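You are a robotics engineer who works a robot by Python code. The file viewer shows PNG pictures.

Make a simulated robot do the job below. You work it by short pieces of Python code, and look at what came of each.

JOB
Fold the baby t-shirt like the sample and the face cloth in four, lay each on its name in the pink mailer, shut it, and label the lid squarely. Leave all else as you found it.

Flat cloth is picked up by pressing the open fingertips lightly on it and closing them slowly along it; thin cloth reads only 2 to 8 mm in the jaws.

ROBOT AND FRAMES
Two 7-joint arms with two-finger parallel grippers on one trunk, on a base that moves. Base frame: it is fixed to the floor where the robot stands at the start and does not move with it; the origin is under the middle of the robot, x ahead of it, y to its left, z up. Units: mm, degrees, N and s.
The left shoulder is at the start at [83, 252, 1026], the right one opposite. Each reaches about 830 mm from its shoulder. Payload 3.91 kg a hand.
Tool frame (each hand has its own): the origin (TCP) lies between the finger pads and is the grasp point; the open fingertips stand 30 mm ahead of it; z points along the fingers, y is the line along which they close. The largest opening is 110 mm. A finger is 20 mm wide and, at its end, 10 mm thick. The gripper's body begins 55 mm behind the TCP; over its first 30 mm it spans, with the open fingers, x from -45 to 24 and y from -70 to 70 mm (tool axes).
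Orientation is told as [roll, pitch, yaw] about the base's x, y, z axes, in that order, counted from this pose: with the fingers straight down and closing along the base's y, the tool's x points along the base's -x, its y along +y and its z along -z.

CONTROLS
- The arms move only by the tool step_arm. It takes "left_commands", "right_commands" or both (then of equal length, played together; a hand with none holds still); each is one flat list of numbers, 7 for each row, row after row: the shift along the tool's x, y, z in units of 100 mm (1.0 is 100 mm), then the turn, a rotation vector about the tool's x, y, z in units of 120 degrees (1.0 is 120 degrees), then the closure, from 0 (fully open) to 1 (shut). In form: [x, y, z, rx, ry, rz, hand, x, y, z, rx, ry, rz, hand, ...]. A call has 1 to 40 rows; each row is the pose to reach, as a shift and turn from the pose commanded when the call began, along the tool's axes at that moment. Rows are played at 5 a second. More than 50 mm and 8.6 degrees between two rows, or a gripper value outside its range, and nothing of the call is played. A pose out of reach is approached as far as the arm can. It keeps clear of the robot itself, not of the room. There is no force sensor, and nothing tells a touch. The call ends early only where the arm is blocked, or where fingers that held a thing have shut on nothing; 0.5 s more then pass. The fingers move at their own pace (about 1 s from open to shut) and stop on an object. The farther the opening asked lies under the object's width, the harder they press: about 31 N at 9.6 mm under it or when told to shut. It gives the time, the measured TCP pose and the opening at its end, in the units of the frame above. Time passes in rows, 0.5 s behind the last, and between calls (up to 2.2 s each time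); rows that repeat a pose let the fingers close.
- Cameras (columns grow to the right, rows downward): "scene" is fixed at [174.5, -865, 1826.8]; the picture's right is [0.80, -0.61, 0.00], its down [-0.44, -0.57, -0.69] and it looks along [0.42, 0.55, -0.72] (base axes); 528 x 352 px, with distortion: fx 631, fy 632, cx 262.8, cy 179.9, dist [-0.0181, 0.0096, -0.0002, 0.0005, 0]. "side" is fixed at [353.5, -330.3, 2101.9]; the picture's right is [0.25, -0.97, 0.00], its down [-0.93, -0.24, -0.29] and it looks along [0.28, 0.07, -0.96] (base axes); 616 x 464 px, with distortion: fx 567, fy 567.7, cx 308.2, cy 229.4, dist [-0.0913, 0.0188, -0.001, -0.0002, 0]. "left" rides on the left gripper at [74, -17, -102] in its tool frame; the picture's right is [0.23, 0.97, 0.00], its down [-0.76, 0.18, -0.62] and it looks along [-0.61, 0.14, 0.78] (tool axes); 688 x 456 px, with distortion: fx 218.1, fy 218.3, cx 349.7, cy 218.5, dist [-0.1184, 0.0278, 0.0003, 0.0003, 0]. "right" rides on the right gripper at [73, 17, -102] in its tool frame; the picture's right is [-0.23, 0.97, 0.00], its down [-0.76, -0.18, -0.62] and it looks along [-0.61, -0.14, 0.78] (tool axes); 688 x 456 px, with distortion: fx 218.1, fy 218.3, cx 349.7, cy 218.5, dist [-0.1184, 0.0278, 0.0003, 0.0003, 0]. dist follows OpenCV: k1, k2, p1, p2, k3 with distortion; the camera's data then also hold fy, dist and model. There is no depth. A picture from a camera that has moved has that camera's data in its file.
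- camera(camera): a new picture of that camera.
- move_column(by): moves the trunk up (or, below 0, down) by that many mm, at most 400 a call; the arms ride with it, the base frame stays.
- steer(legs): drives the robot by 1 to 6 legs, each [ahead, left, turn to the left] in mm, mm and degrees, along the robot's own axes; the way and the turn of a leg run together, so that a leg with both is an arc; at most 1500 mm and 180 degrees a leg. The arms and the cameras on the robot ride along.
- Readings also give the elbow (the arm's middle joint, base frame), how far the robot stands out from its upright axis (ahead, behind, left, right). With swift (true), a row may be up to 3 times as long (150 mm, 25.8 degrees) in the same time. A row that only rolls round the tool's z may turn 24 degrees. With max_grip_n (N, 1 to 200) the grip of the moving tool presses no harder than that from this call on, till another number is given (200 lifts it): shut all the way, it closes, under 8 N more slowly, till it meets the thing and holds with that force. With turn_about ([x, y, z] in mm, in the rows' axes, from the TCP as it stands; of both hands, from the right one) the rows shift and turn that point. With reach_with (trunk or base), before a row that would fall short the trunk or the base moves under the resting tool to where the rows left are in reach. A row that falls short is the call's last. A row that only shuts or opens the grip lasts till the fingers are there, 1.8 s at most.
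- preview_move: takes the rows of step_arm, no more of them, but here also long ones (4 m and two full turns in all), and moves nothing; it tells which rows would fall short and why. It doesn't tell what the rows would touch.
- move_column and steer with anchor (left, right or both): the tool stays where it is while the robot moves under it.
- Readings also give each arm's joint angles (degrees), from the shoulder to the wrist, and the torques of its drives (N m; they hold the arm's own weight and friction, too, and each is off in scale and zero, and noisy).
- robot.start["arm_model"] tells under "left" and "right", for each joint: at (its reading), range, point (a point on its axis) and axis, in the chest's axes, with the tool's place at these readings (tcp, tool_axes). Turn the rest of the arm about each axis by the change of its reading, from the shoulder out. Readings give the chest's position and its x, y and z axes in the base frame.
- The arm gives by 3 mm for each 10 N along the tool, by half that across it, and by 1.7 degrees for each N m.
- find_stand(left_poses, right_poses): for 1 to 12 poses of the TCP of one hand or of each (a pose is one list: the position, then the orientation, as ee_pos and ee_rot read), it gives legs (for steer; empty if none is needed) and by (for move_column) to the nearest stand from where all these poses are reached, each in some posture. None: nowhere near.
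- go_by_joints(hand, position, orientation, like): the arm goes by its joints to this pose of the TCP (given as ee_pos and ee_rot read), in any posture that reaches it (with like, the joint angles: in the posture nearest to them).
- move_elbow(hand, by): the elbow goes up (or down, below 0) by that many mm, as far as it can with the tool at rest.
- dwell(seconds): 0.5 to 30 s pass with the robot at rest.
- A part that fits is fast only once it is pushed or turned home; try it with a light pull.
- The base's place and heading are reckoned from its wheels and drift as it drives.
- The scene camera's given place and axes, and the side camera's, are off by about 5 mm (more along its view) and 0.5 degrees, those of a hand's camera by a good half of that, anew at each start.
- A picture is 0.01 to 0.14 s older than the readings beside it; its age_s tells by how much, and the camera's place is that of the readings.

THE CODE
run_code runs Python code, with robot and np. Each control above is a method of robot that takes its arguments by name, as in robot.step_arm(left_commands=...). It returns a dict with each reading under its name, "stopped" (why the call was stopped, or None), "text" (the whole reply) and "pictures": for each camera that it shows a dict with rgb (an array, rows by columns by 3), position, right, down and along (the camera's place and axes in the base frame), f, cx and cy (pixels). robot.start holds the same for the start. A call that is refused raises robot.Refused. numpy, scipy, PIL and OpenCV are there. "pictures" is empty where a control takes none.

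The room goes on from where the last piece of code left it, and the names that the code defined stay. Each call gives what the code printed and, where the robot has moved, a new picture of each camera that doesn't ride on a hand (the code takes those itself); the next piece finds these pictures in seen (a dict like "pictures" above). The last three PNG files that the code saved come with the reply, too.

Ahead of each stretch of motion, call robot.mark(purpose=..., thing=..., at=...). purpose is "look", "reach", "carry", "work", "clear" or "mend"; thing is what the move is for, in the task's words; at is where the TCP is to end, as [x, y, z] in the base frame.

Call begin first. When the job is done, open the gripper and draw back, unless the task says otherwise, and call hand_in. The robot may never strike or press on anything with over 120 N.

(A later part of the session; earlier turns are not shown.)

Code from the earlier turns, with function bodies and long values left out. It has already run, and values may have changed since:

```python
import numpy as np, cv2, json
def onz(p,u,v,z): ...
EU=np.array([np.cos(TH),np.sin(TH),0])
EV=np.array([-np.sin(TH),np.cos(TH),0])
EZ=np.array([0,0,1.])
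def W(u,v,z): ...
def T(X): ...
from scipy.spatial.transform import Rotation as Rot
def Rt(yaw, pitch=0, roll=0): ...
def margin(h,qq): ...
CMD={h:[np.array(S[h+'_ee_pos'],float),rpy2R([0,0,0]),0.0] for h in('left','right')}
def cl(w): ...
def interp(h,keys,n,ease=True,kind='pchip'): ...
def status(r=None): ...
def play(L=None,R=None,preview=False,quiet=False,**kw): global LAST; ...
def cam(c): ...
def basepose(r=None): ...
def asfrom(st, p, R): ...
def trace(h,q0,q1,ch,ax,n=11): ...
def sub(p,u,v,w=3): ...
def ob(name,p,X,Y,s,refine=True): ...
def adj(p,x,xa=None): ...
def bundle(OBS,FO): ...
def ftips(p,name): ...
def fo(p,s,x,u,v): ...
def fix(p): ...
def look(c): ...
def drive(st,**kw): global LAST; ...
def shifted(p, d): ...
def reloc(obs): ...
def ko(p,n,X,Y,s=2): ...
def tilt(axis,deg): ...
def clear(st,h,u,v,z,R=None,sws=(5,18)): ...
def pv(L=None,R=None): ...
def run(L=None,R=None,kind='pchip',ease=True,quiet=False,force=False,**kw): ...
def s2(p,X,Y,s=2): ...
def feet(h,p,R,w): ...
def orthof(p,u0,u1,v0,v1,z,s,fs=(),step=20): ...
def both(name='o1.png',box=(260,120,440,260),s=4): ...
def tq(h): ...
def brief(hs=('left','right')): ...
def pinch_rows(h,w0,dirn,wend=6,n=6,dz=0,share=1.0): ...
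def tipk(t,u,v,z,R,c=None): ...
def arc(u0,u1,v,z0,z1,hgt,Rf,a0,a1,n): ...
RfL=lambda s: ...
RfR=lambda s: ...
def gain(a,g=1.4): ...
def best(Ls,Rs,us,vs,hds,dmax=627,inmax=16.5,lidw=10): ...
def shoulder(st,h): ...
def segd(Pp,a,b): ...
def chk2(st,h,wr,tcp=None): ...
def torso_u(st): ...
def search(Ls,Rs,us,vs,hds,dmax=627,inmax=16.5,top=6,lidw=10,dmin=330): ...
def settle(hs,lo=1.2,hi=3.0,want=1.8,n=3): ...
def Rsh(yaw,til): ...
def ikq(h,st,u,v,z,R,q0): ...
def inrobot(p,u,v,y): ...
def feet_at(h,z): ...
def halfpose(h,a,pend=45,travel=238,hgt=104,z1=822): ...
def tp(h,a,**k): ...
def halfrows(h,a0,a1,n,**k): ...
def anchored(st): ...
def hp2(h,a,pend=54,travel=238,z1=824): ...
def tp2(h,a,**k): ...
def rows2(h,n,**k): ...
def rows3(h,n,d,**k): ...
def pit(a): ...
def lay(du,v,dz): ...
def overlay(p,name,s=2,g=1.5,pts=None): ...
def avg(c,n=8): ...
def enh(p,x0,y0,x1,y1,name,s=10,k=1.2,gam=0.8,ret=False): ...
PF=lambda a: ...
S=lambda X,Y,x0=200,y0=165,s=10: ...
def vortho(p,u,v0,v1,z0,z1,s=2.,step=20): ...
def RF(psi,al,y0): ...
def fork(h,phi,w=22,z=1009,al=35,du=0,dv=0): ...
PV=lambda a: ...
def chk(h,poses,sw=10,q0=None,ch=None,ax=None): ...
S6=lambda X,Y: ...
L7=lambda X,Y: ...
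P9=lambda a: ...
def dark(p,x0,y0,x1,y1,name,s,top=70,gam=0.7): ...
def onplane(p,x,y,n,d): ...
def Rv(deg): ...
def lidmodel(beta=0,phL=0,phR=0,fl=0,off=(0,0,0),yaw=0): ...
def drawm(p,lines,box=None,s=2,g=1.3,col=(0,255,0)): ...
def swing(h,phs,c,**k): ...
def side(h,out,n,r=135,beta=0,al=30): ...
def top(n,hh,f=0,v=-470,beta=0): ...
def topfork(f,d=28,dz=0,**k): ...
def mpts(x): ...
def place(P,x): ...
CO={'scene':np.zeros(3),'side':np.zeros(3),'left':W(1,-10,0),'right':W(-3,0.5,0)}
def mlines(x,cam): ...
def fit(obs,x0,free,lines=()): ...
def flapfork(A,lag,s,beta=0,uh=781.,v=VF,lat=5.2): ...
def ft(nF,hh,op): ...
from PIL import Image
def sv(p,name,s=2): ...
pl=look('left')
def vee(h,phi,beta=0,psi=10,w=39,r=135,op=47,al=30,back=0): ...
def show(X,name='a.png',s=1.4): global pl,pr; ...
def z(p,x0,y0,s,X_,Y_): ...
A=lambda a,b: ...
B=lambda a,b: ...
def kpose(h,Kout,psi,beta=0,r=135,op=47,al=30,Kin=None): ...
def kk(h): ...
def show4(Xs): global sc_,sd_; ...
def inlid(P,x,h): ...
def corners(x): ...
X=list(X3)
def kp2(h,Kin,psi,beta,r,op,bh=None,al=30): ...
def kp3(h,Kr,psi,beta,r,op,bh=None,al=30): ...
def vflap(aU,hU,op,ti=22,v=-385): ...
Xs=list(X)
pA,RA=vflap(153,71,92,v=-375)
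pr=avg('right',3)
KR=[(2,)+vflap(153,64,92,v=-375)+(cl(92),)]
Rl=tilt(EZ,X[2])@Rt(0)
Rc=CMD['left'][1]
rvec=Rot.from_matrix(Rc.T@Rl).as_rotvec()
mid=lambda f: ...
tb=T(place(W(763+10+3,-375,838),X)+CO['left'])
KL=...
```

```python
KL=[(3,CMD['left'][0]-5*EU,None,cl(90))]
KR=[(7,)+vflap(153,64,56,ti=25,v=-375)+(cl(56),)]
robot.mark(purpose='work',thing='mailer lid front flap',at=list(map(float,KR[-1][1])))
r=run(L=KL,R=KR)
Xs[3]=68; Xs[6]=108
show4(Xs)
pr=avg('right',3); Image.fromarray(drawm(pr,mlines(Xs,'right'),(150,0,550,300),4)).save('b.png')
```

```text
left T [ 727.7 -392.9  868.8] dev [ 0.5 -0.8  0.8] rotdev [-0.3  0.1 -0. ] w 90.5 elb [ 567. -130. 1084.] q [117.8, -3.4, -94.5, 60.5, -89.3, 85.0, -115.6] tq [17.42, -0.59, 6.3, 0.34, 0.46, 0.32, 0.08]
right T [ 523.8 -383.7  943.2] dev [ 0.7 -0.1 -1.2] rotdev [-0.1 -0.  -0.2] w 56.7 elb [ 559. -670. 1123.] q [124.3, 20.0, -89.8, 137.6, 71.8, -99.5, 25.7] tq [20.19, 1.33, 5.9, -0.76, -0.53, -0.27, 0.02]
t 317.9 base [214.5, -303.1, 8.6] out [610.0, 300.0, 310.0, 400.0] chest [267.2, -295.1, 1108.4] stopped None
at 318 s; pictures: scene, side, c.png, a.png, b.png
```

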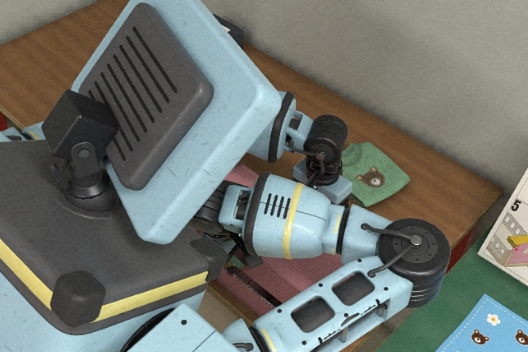

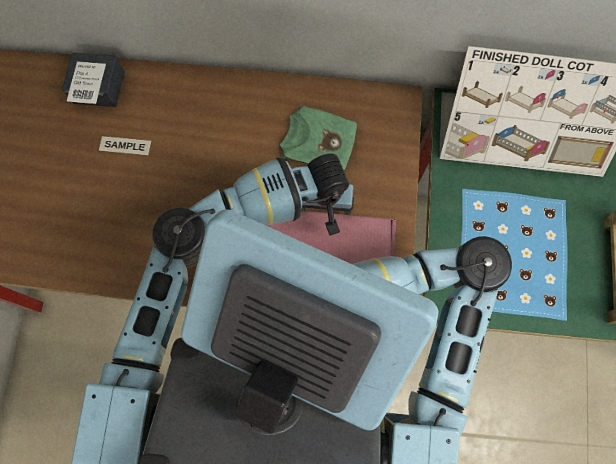

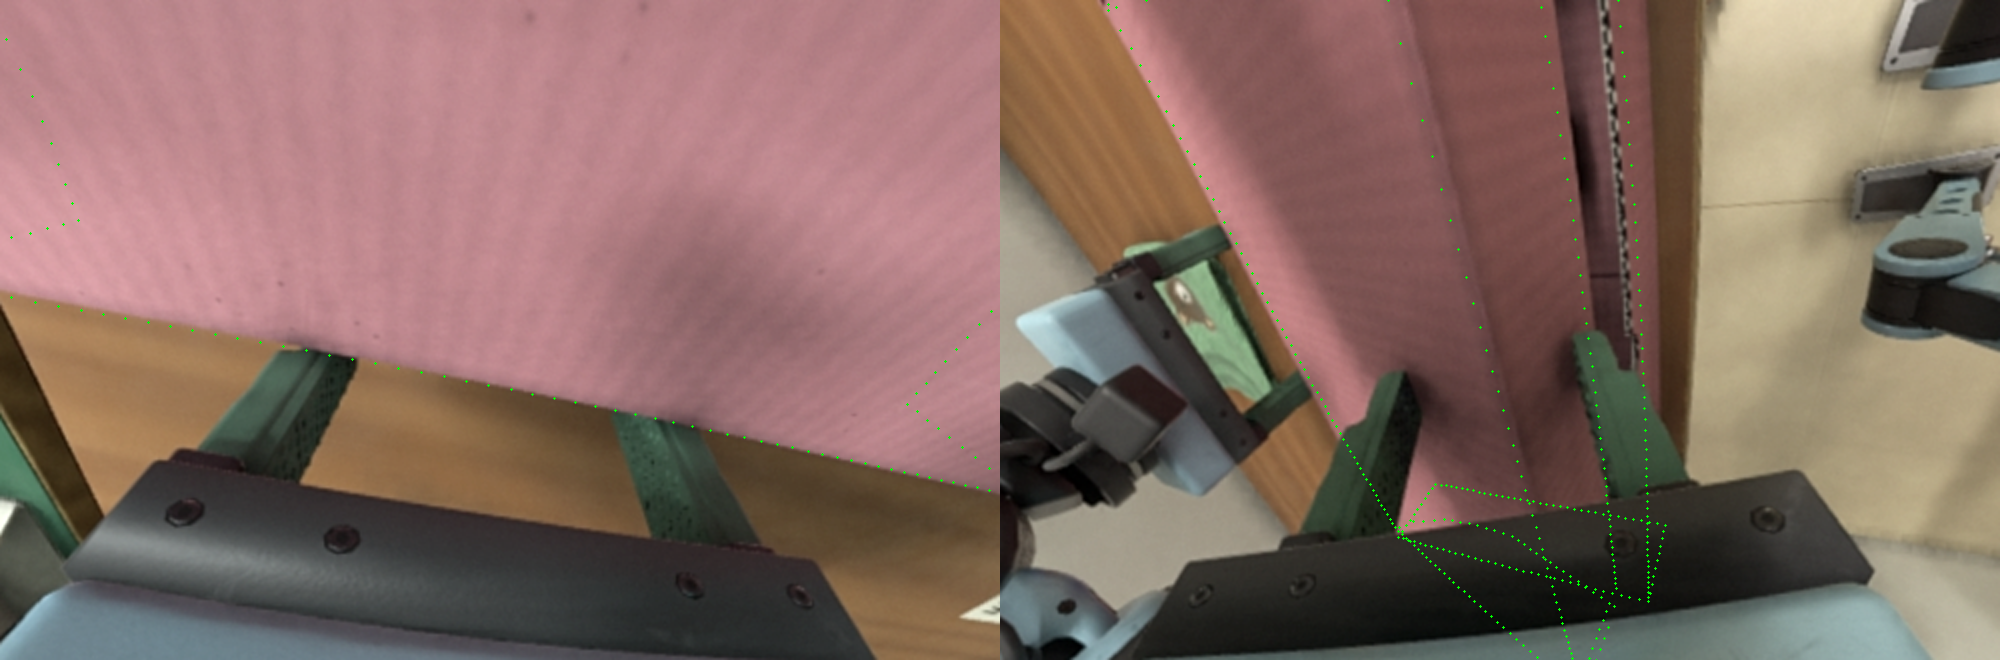

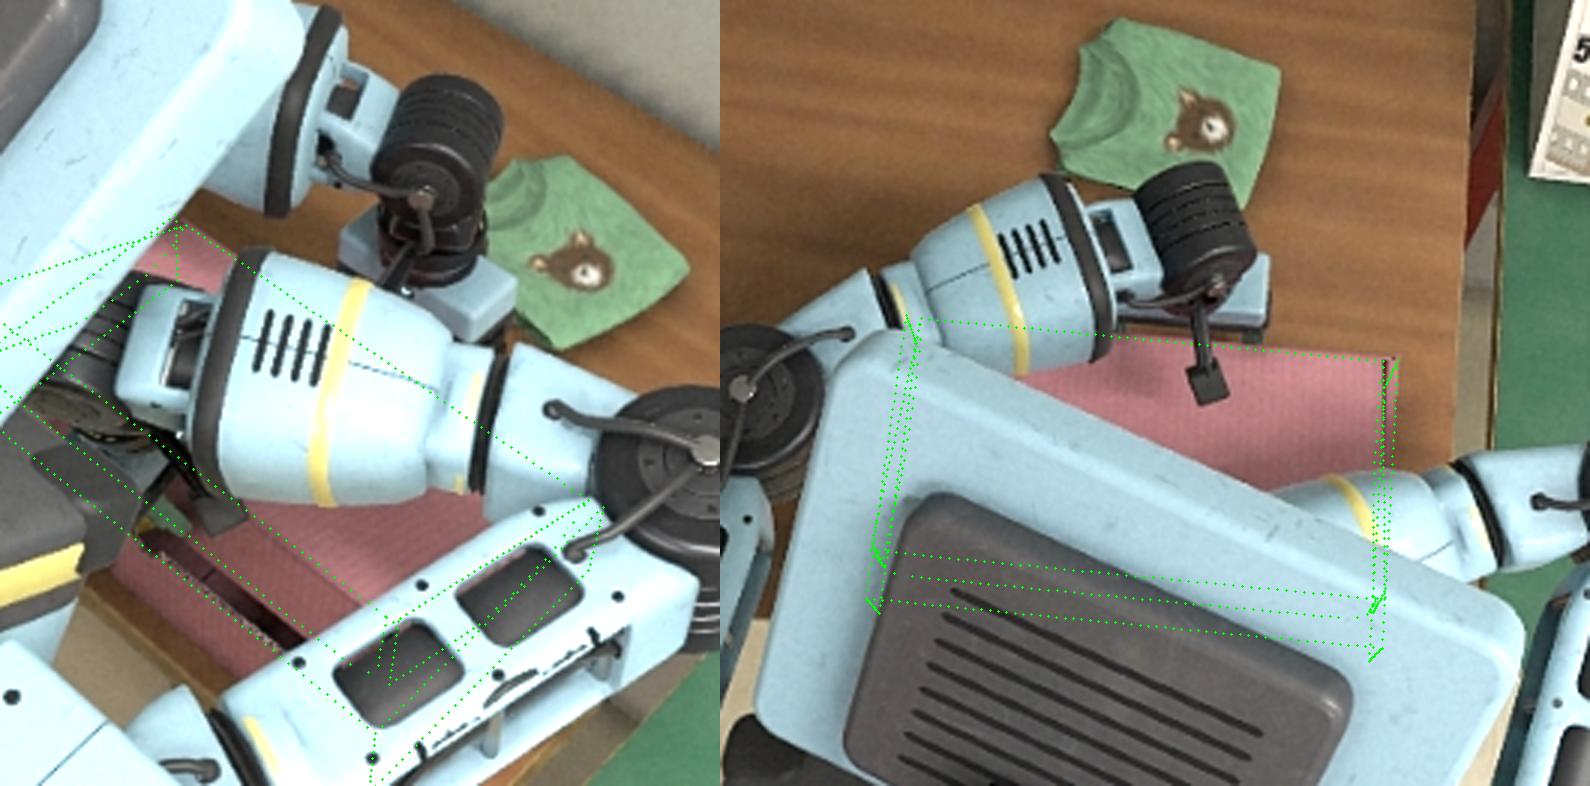

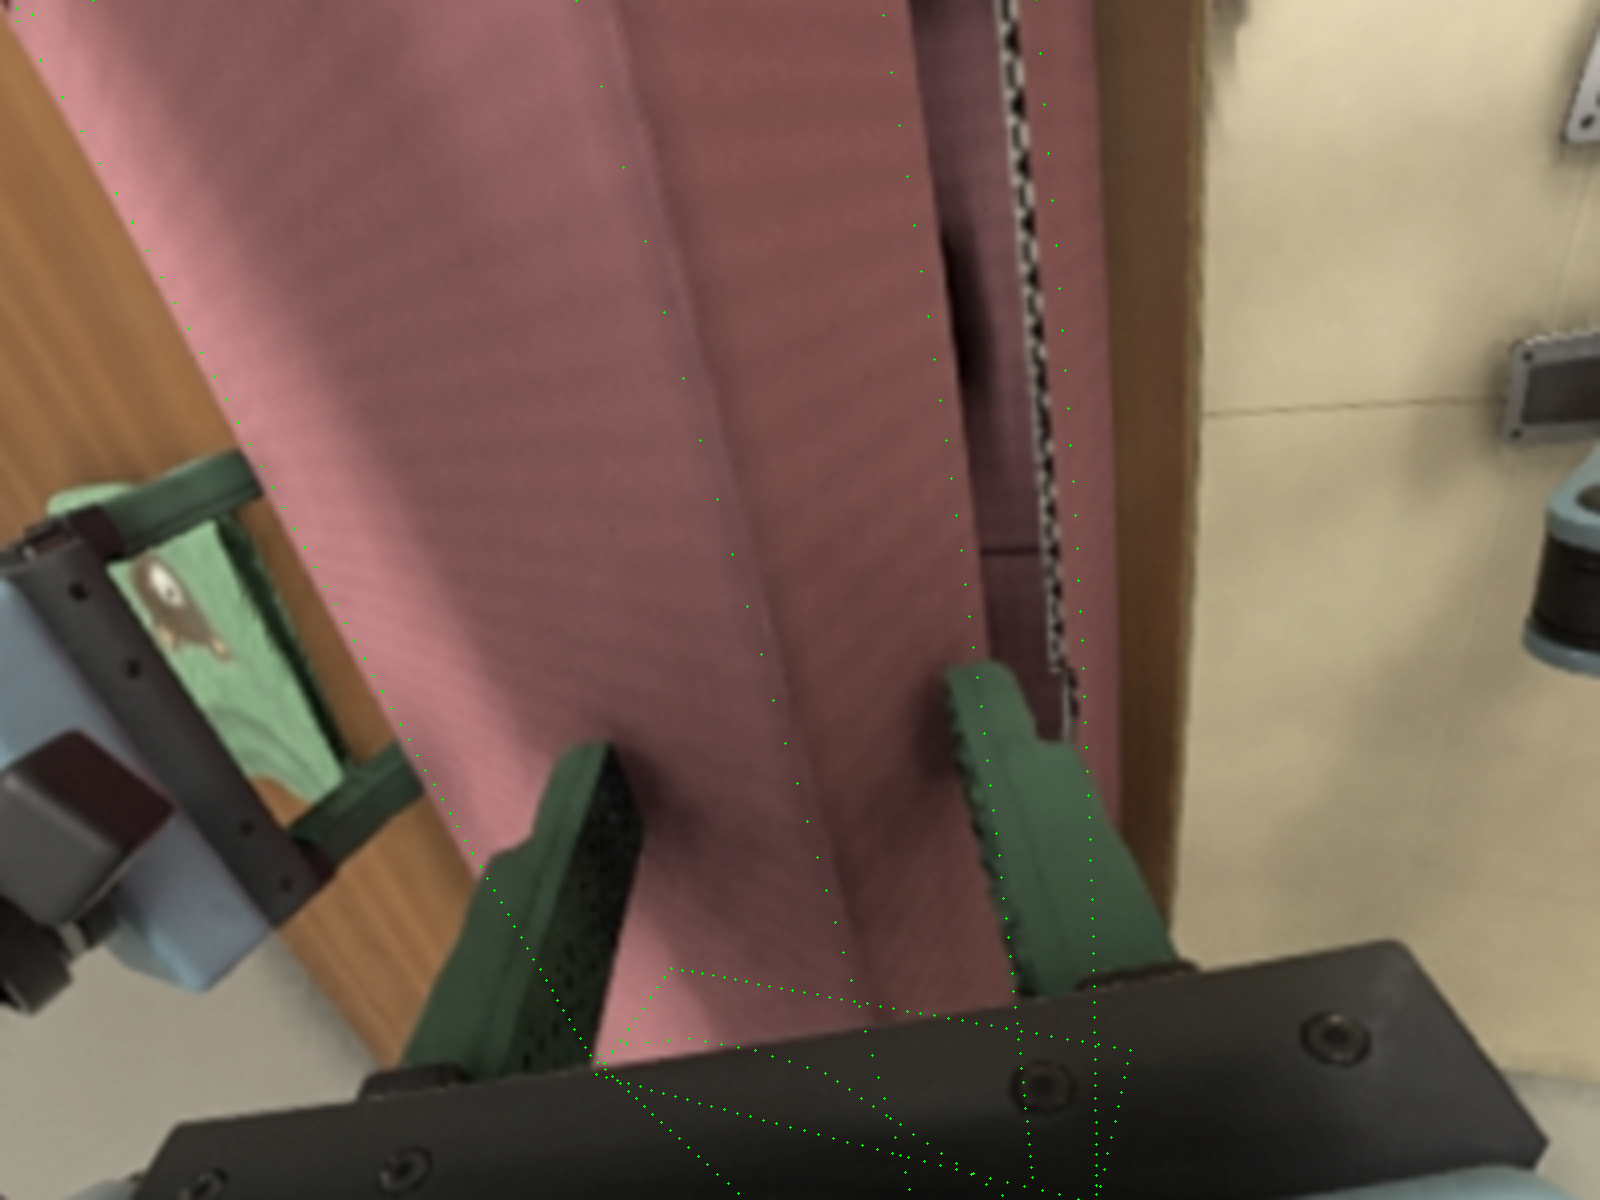

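```python
KR=[(3,)+vflap(153,47,56,ti=25,v=-375)+(cl(56),),(6,)+vflap(158,33,56,ti=18,v=-375)+(cl(56),)]
robot.mark(purpose='work',thing='mailer lid',at=list(map(float,KR[-1][1])))
r=run(R=KR)
Xs[0]=-41; Xs[3]=79; Xs[6]=100
show4(Xs)
pr=avg('right',3); Image.fromarray(drawm(pr,mlines(Xs,'right'),(150,0,550,300),4)).save('b.png')
```

```text
left T [ 727.6 -393.   868.8] dev [ 0.4 -0.9  0.8] rotdev [-0.2  0.2 -0.1] w 90.5 elb [ 567. -130. 1084.] q [117.8, -3.4, -94.5, 60.5, -89.3, 85.1, -115.6] tq [17.14, -0.22, 6.34, 1.04, 0.5, 0.15, 0.14]
right T [ 522. -384.  918.] dev [ 1.7 -0.4  0.1] rotdev [ 0.3 -0.6 -0.2] w 57.0 elb [ 558. -678. 1102.] q [120.6, 21.4, -90.7, 135.2, 73.0, -96.4, 22.5] tq [18.44, 0.55, 5.35, 0.48, -0.11, 0.12, 0.16]
t 319.5 base [214.6, -303.1, 8.6] out [610.0, 300.0, 310.0, 410.0] chest [267.4, -295.0, 1108.4] stopped None
at 320 s; pictures: scene, side, c.png, a.png, b.png
```

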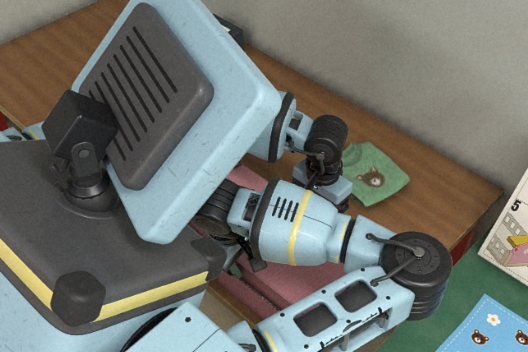

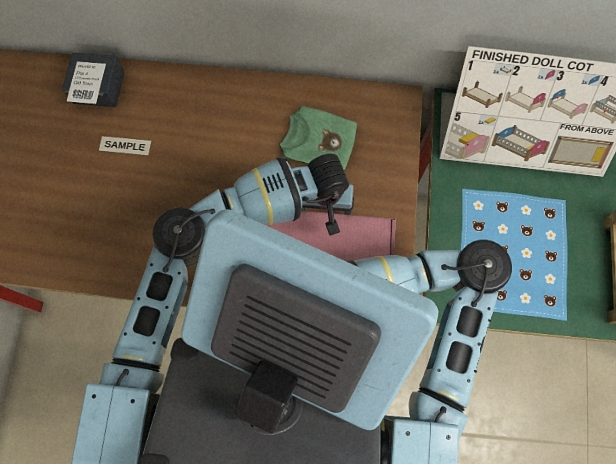

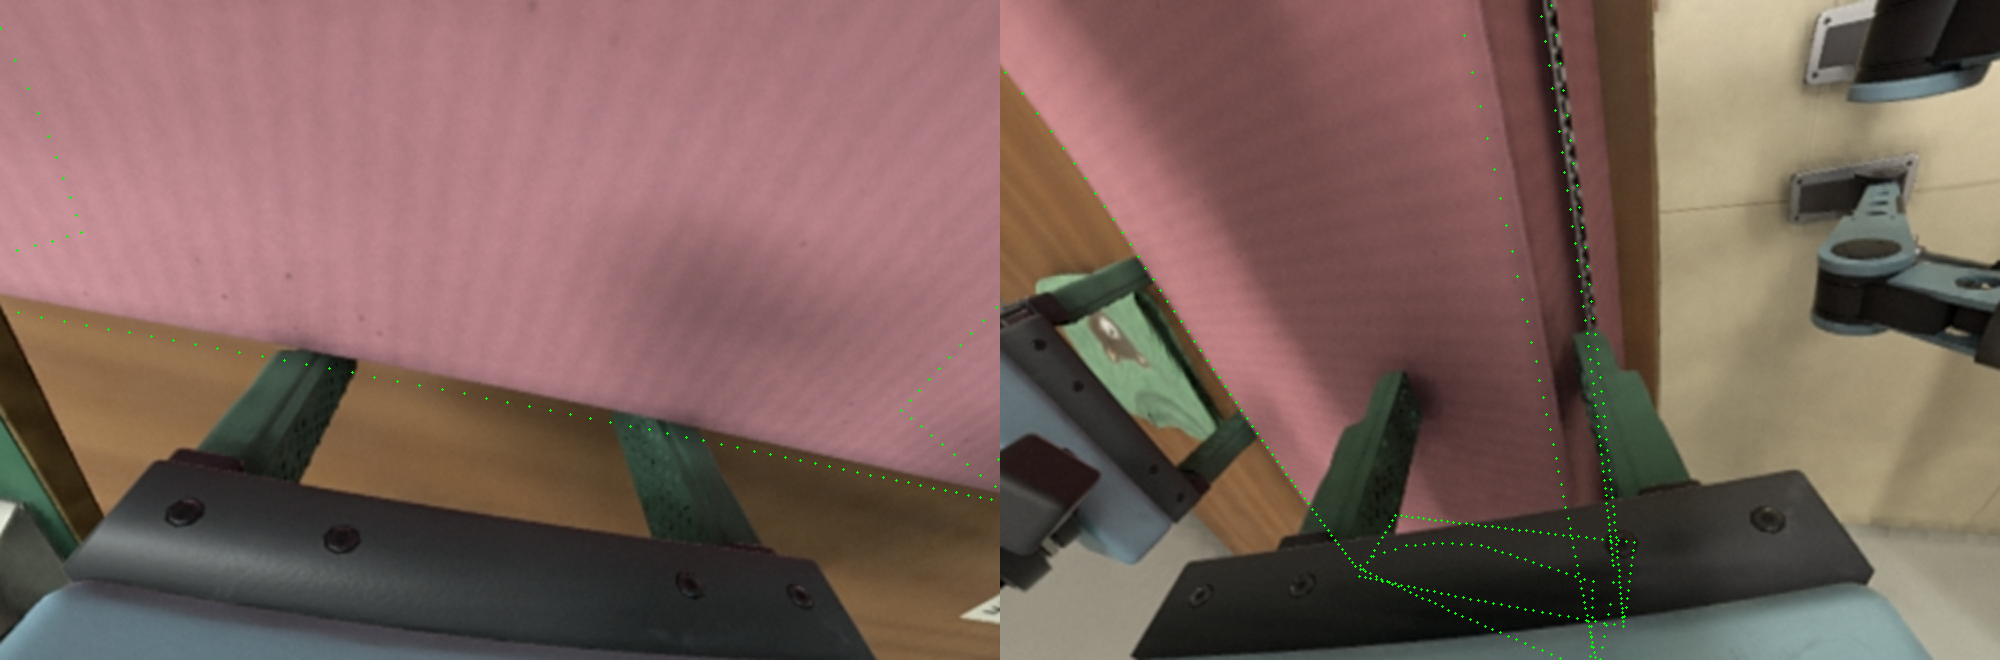

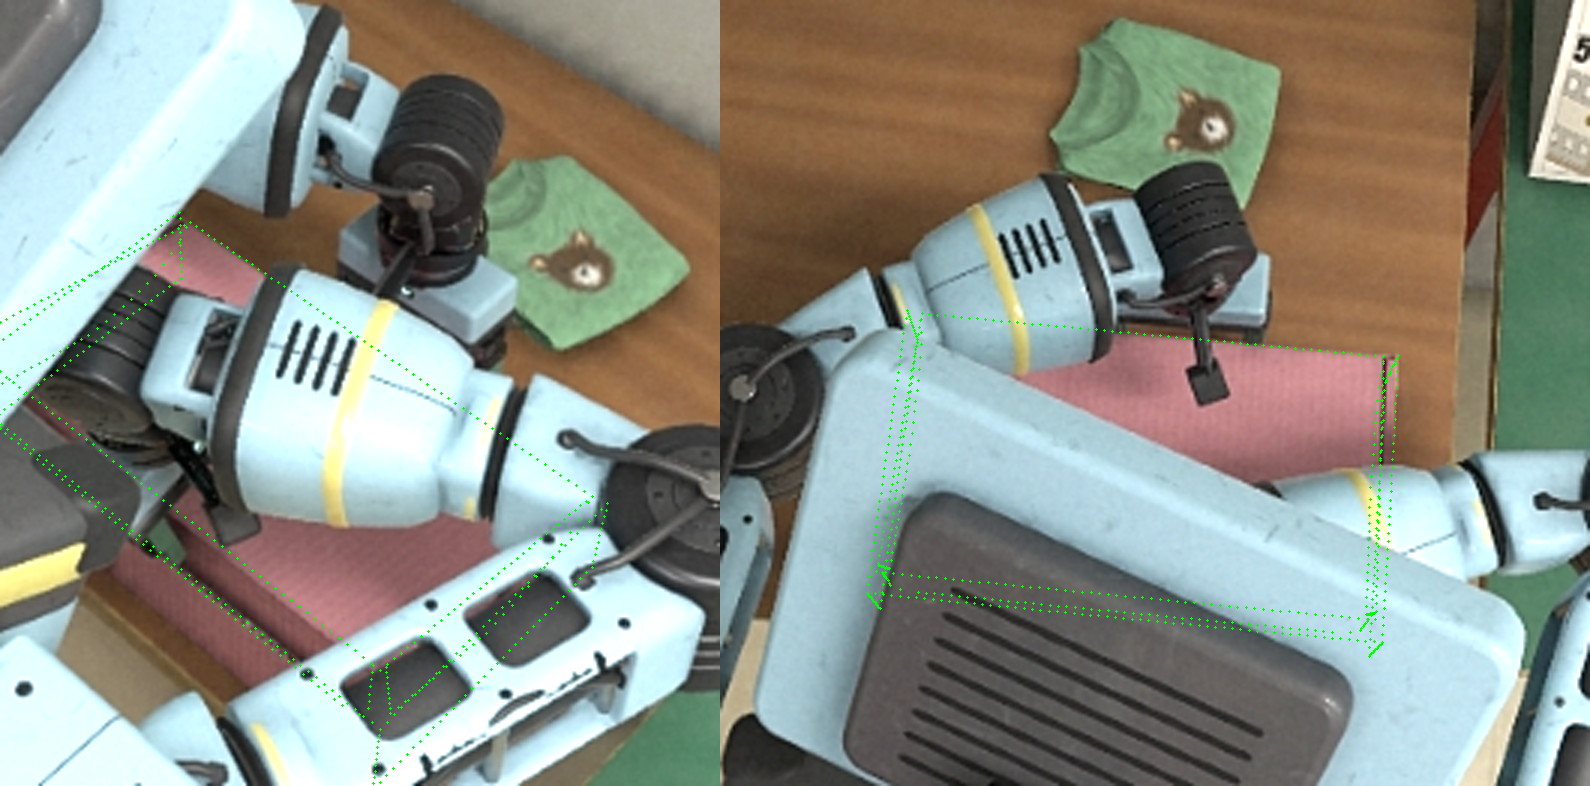

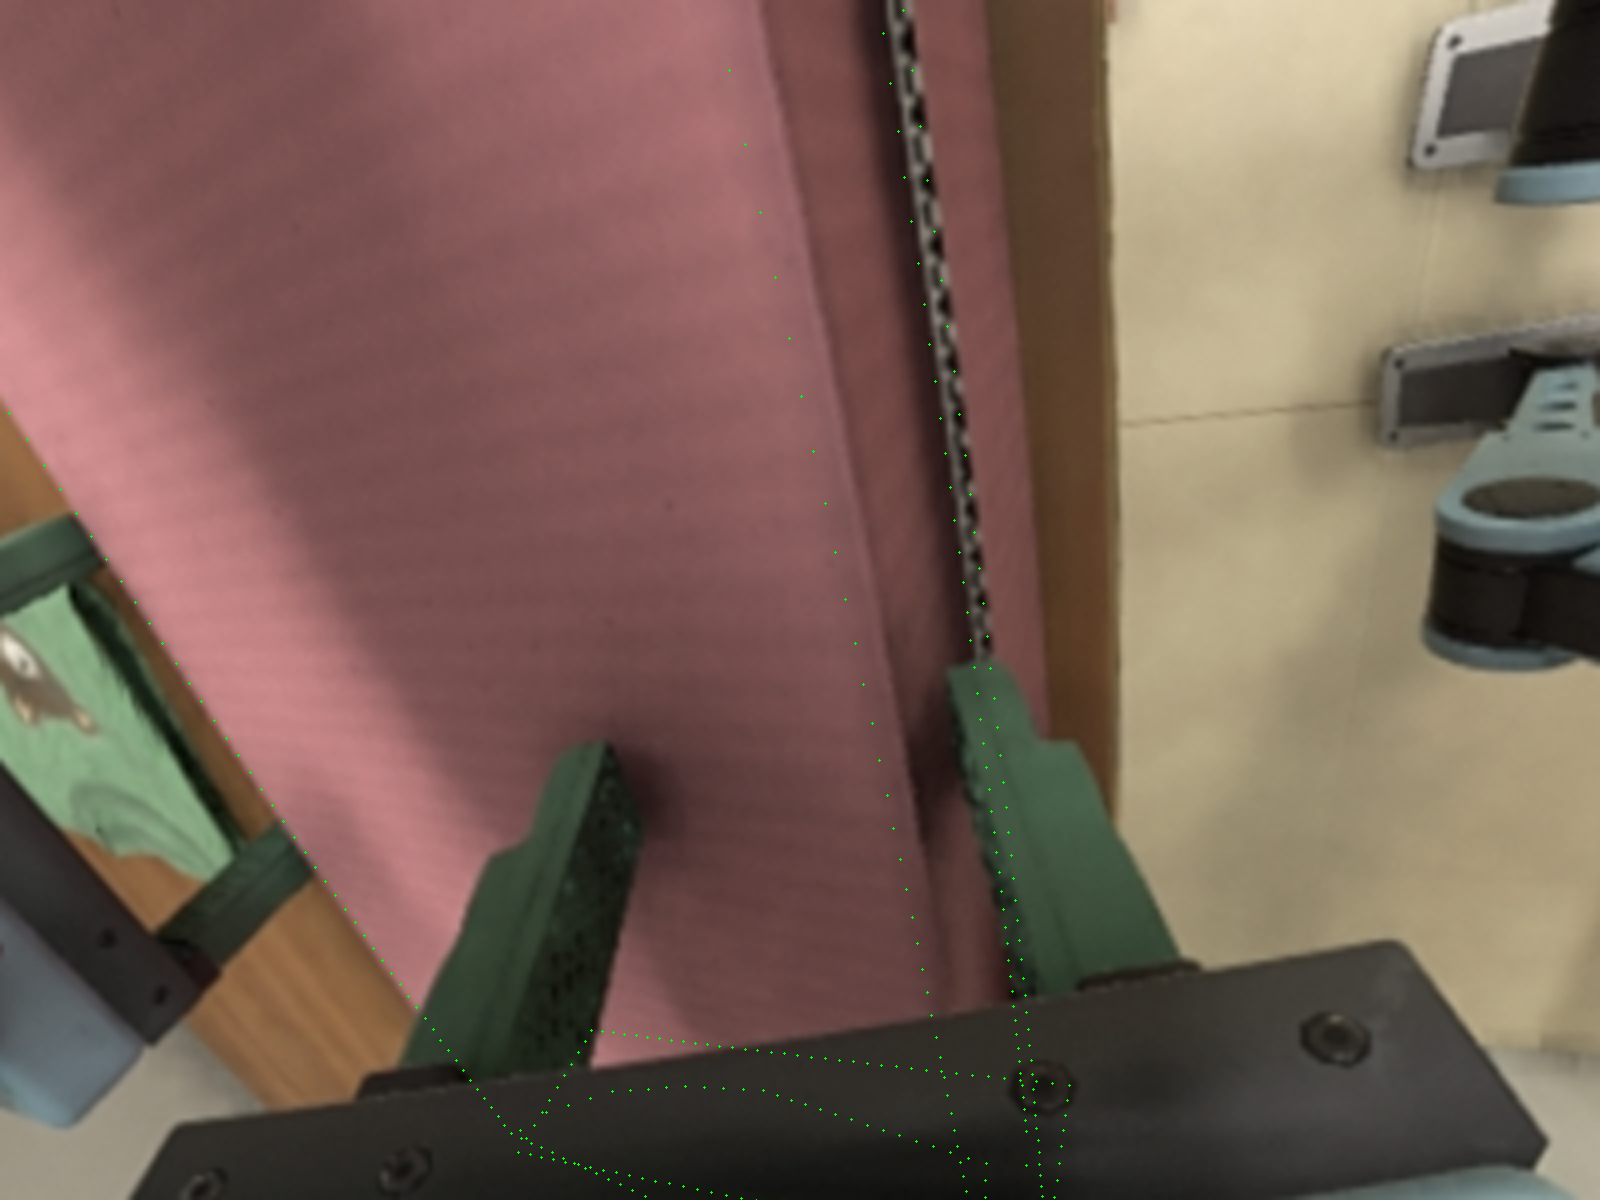

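```python
KR=[(3,)+vflap(163,30,70,ti=17,v=-375)+(cl(70),),(8,)+vflap(168,1,70,ti=16,v=-375)+(cl(70),)]
robot.mark(purpose='work',thing='mailer lid',at=list(map(float,KR[-1][1])))
r=run(R=KR)
Xs[3]=90; Xs[6]=90
show4(Xs)
pr=avg('right',3); Image.fromarray(drawm(pr,mlines(Xs,'right'),(150,0,550,300),4)).save('b.png')
```

```text
left T [ 727.4 -393.1  868.7] dev [ 0.2 -1.   0.7] rotdev [-0.3  0.1  0.1] w 90.5 elb [ 567. -129. 1084.] q [117.8, -3.4, -94.5, 60.6, -89.3, 85.0, -115.3] tq [17.86, 0.09, 6.18, 0.11, 0.09, 0.14, 0.01]
right T [ 505.6 -383.7  884.8] dev [ 1.3  0.1 -0.4] rotdev [ 0.1 -0.6 -0.2] w 71.0 elb [ 558. -673. 1083.] q [117.6, 20.5, -95.0, 136.3, 69.4, -94.8, 25.3] tq [17.11, -0.67, 4.29, 1.51, 0.37, 0.35, 0.13]
t 321.5 base [214.6, -303.1, 8.6] out [610.0, 300.0, 310.0, 410.0] chest [267.4, -295.0, 1108.3] stopped None
at 321 s; pictures: scene, side, c.png, a.png, b.png
```

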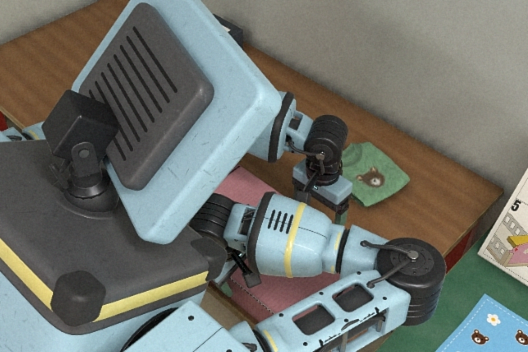

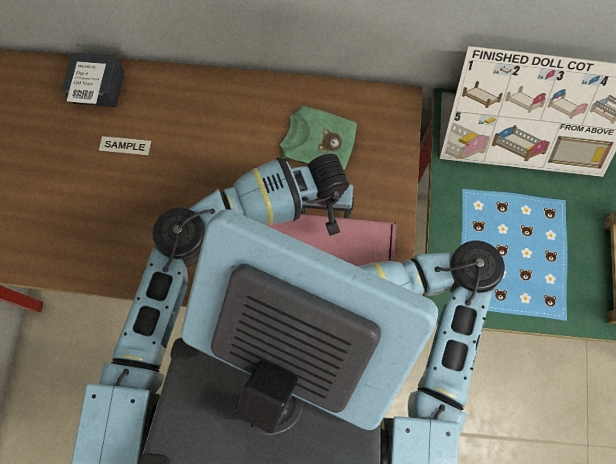

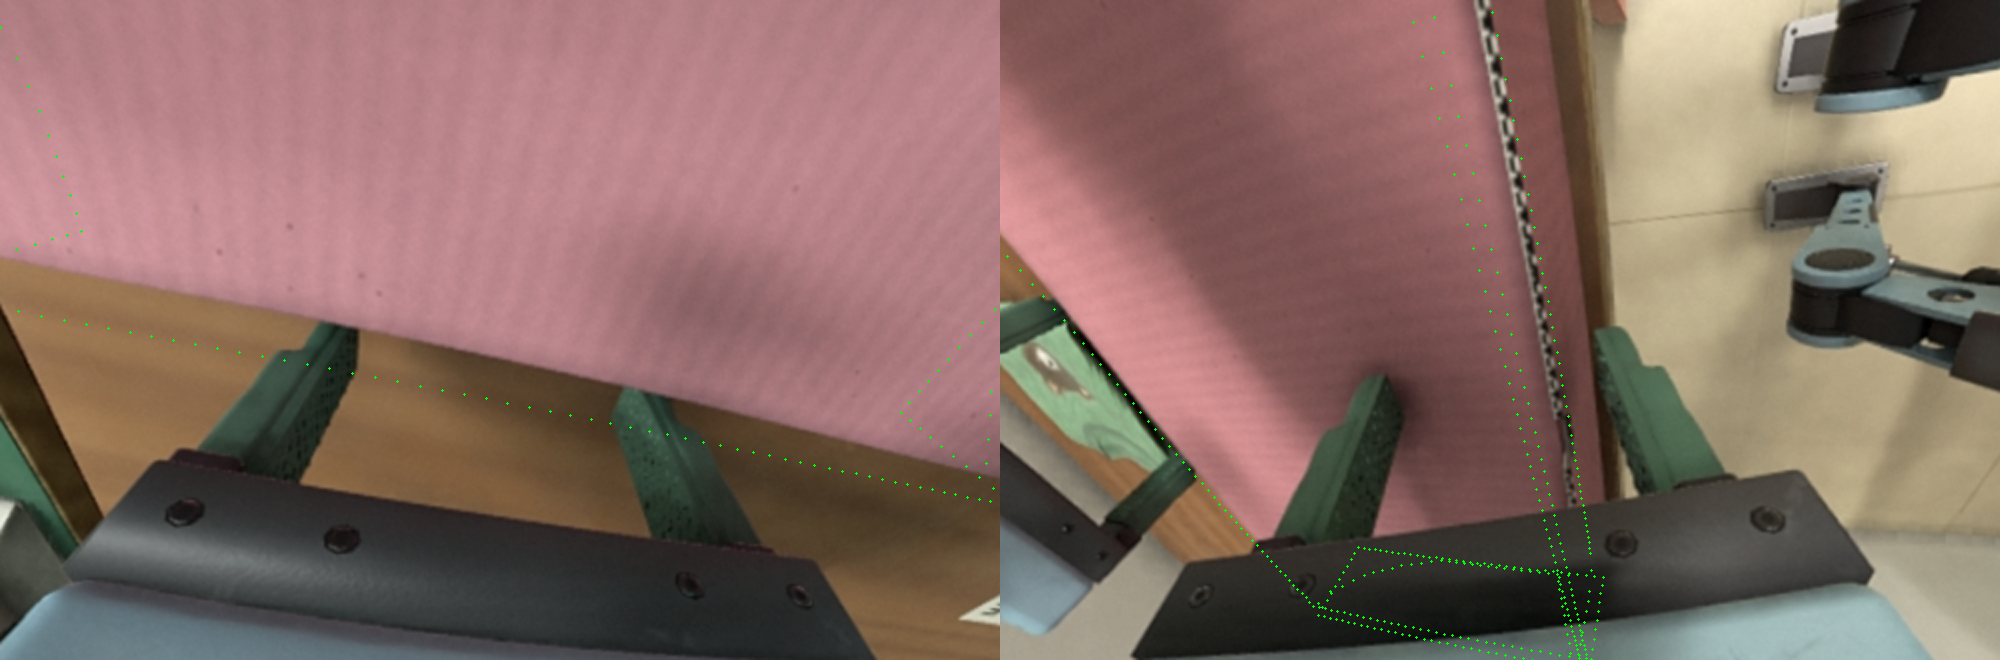

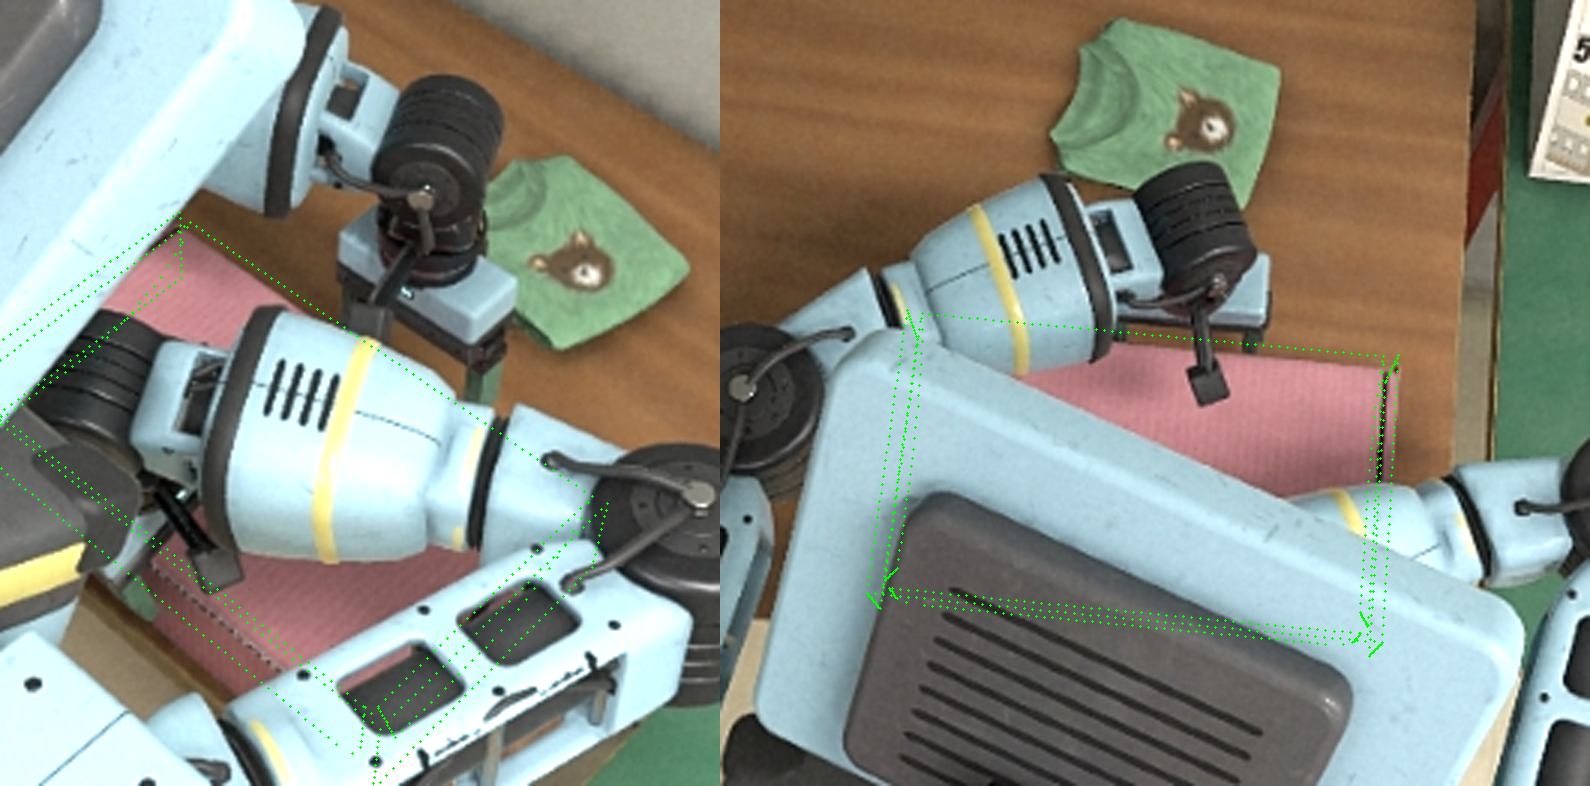

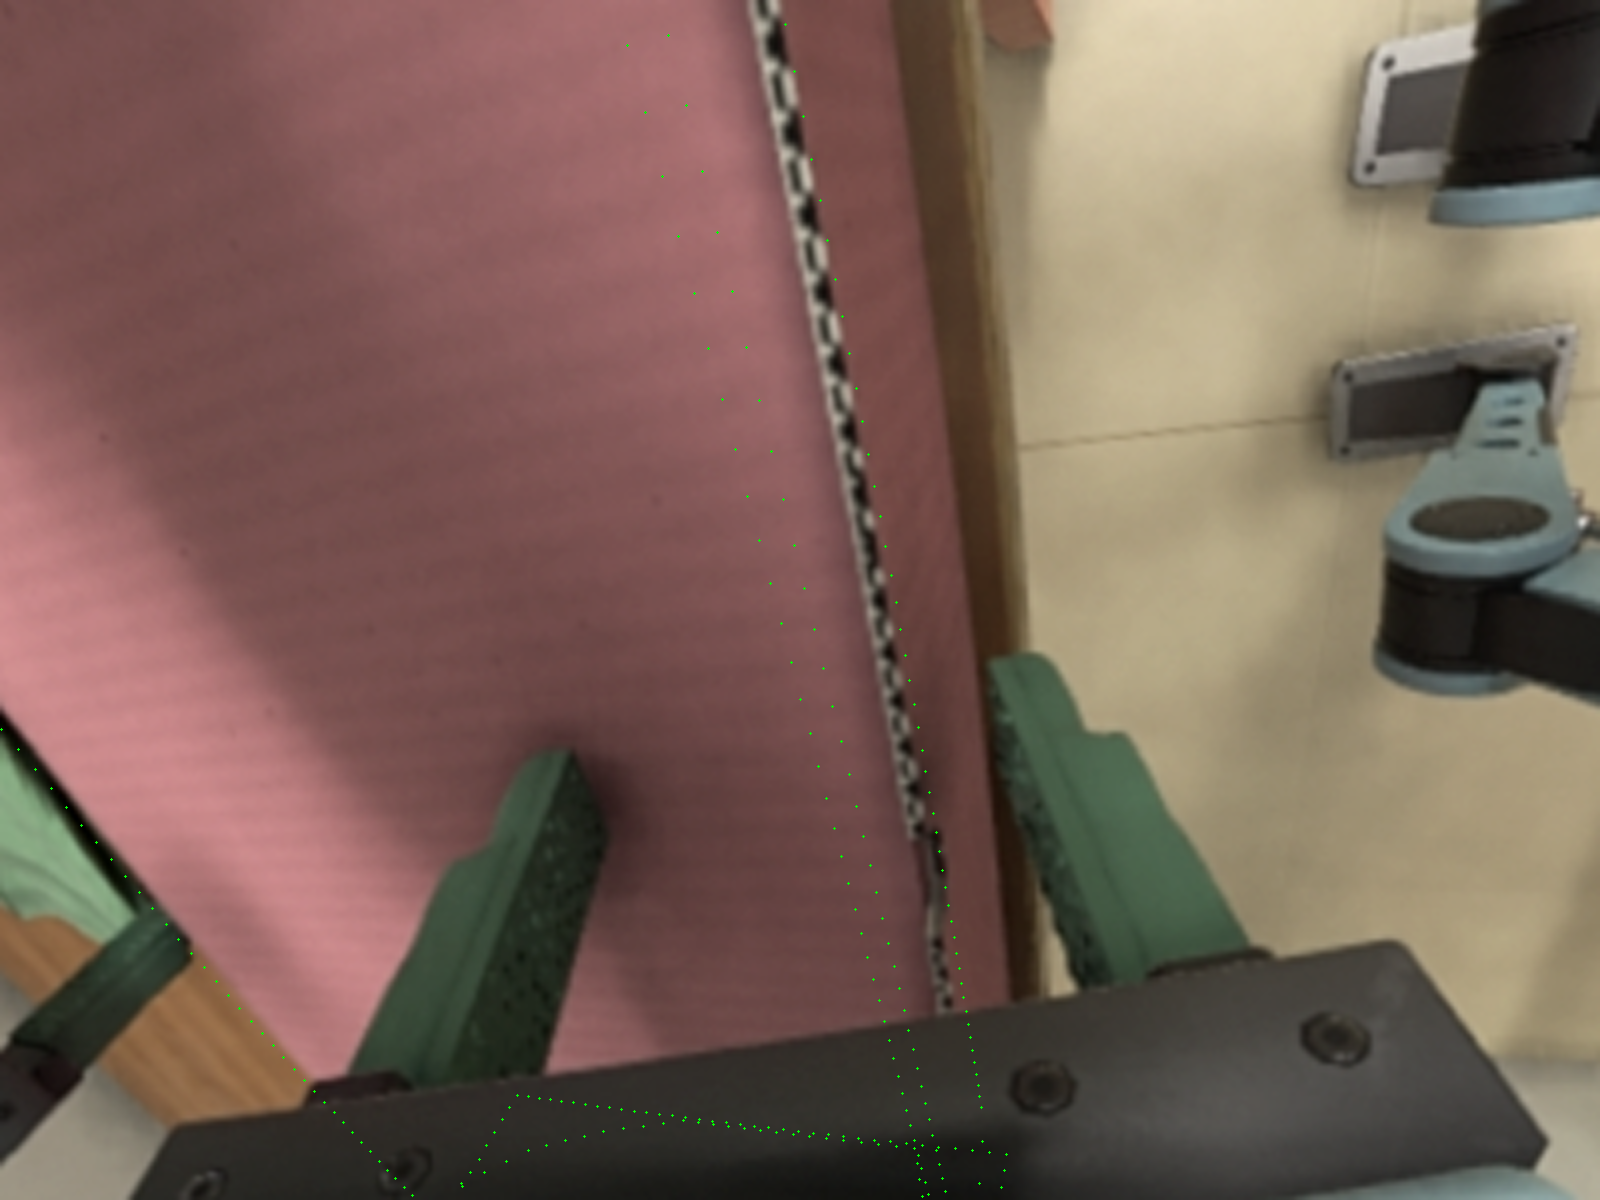

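```python
G=lambda a,b:(pr,150+a/4-.5,b/4-.5)
for nm,zz,pts in(('rim outer',867,[(783,0),(865,420),(930,820)]),('rim inner',867,[(750,0),(838,420),(912,820)]),('wall foot',798,[(890,0),(940,400),(975,640)]),('table edge',798,[(945,0),(1000,400)])):
    print(nm,[T(onz(*G(*p_),zz)-CO['right']).round(1) for p_ in pts])
print('back edge L cam',[T(onz(pl,100+a/2-.5,b/2-.5,867)-CO['left']).round(1) for a,b in((0,257),(500,357),(998,478))])
sd_=avg('side',6); sc_=avg('scene',6); pl=avg('left',3)
enh(sd_,290,190,420,290,'a.png',s=10); enh(sc_,190,240,330,352,'b.png',s=10)
sv(pr,'c.png',2)
```

```text
rim outer [array([ 490.3, -479.1,  867. ]), array([ 489.7, -438.7,  867. ]), array([ 490.2, -379.1,  867. ])]
rim inner [array([ 493.5, -480. ,  867. ]), array([ 493. , -439.2,  867. ]), array([ 493.1, -379.1,  867. ])]
wall foot [array([ 492.3, -486.6,  798. ]), array([ 493.2, -426.2,  798. ]), array([ 492.2, -376.3,  798. ])]
table edge [array([ 484. , -484.6,  798. ]), array([ 482.1, -424.6,  798. ])]
back edge L cam [array([ 706.6, -510.7,  867. ]), array([ 706.8, -385.9,  867. ]), array([ 707.7, -203.7,  867. ])]
at 321 s; pictures: a.png, b.png, c.png
```

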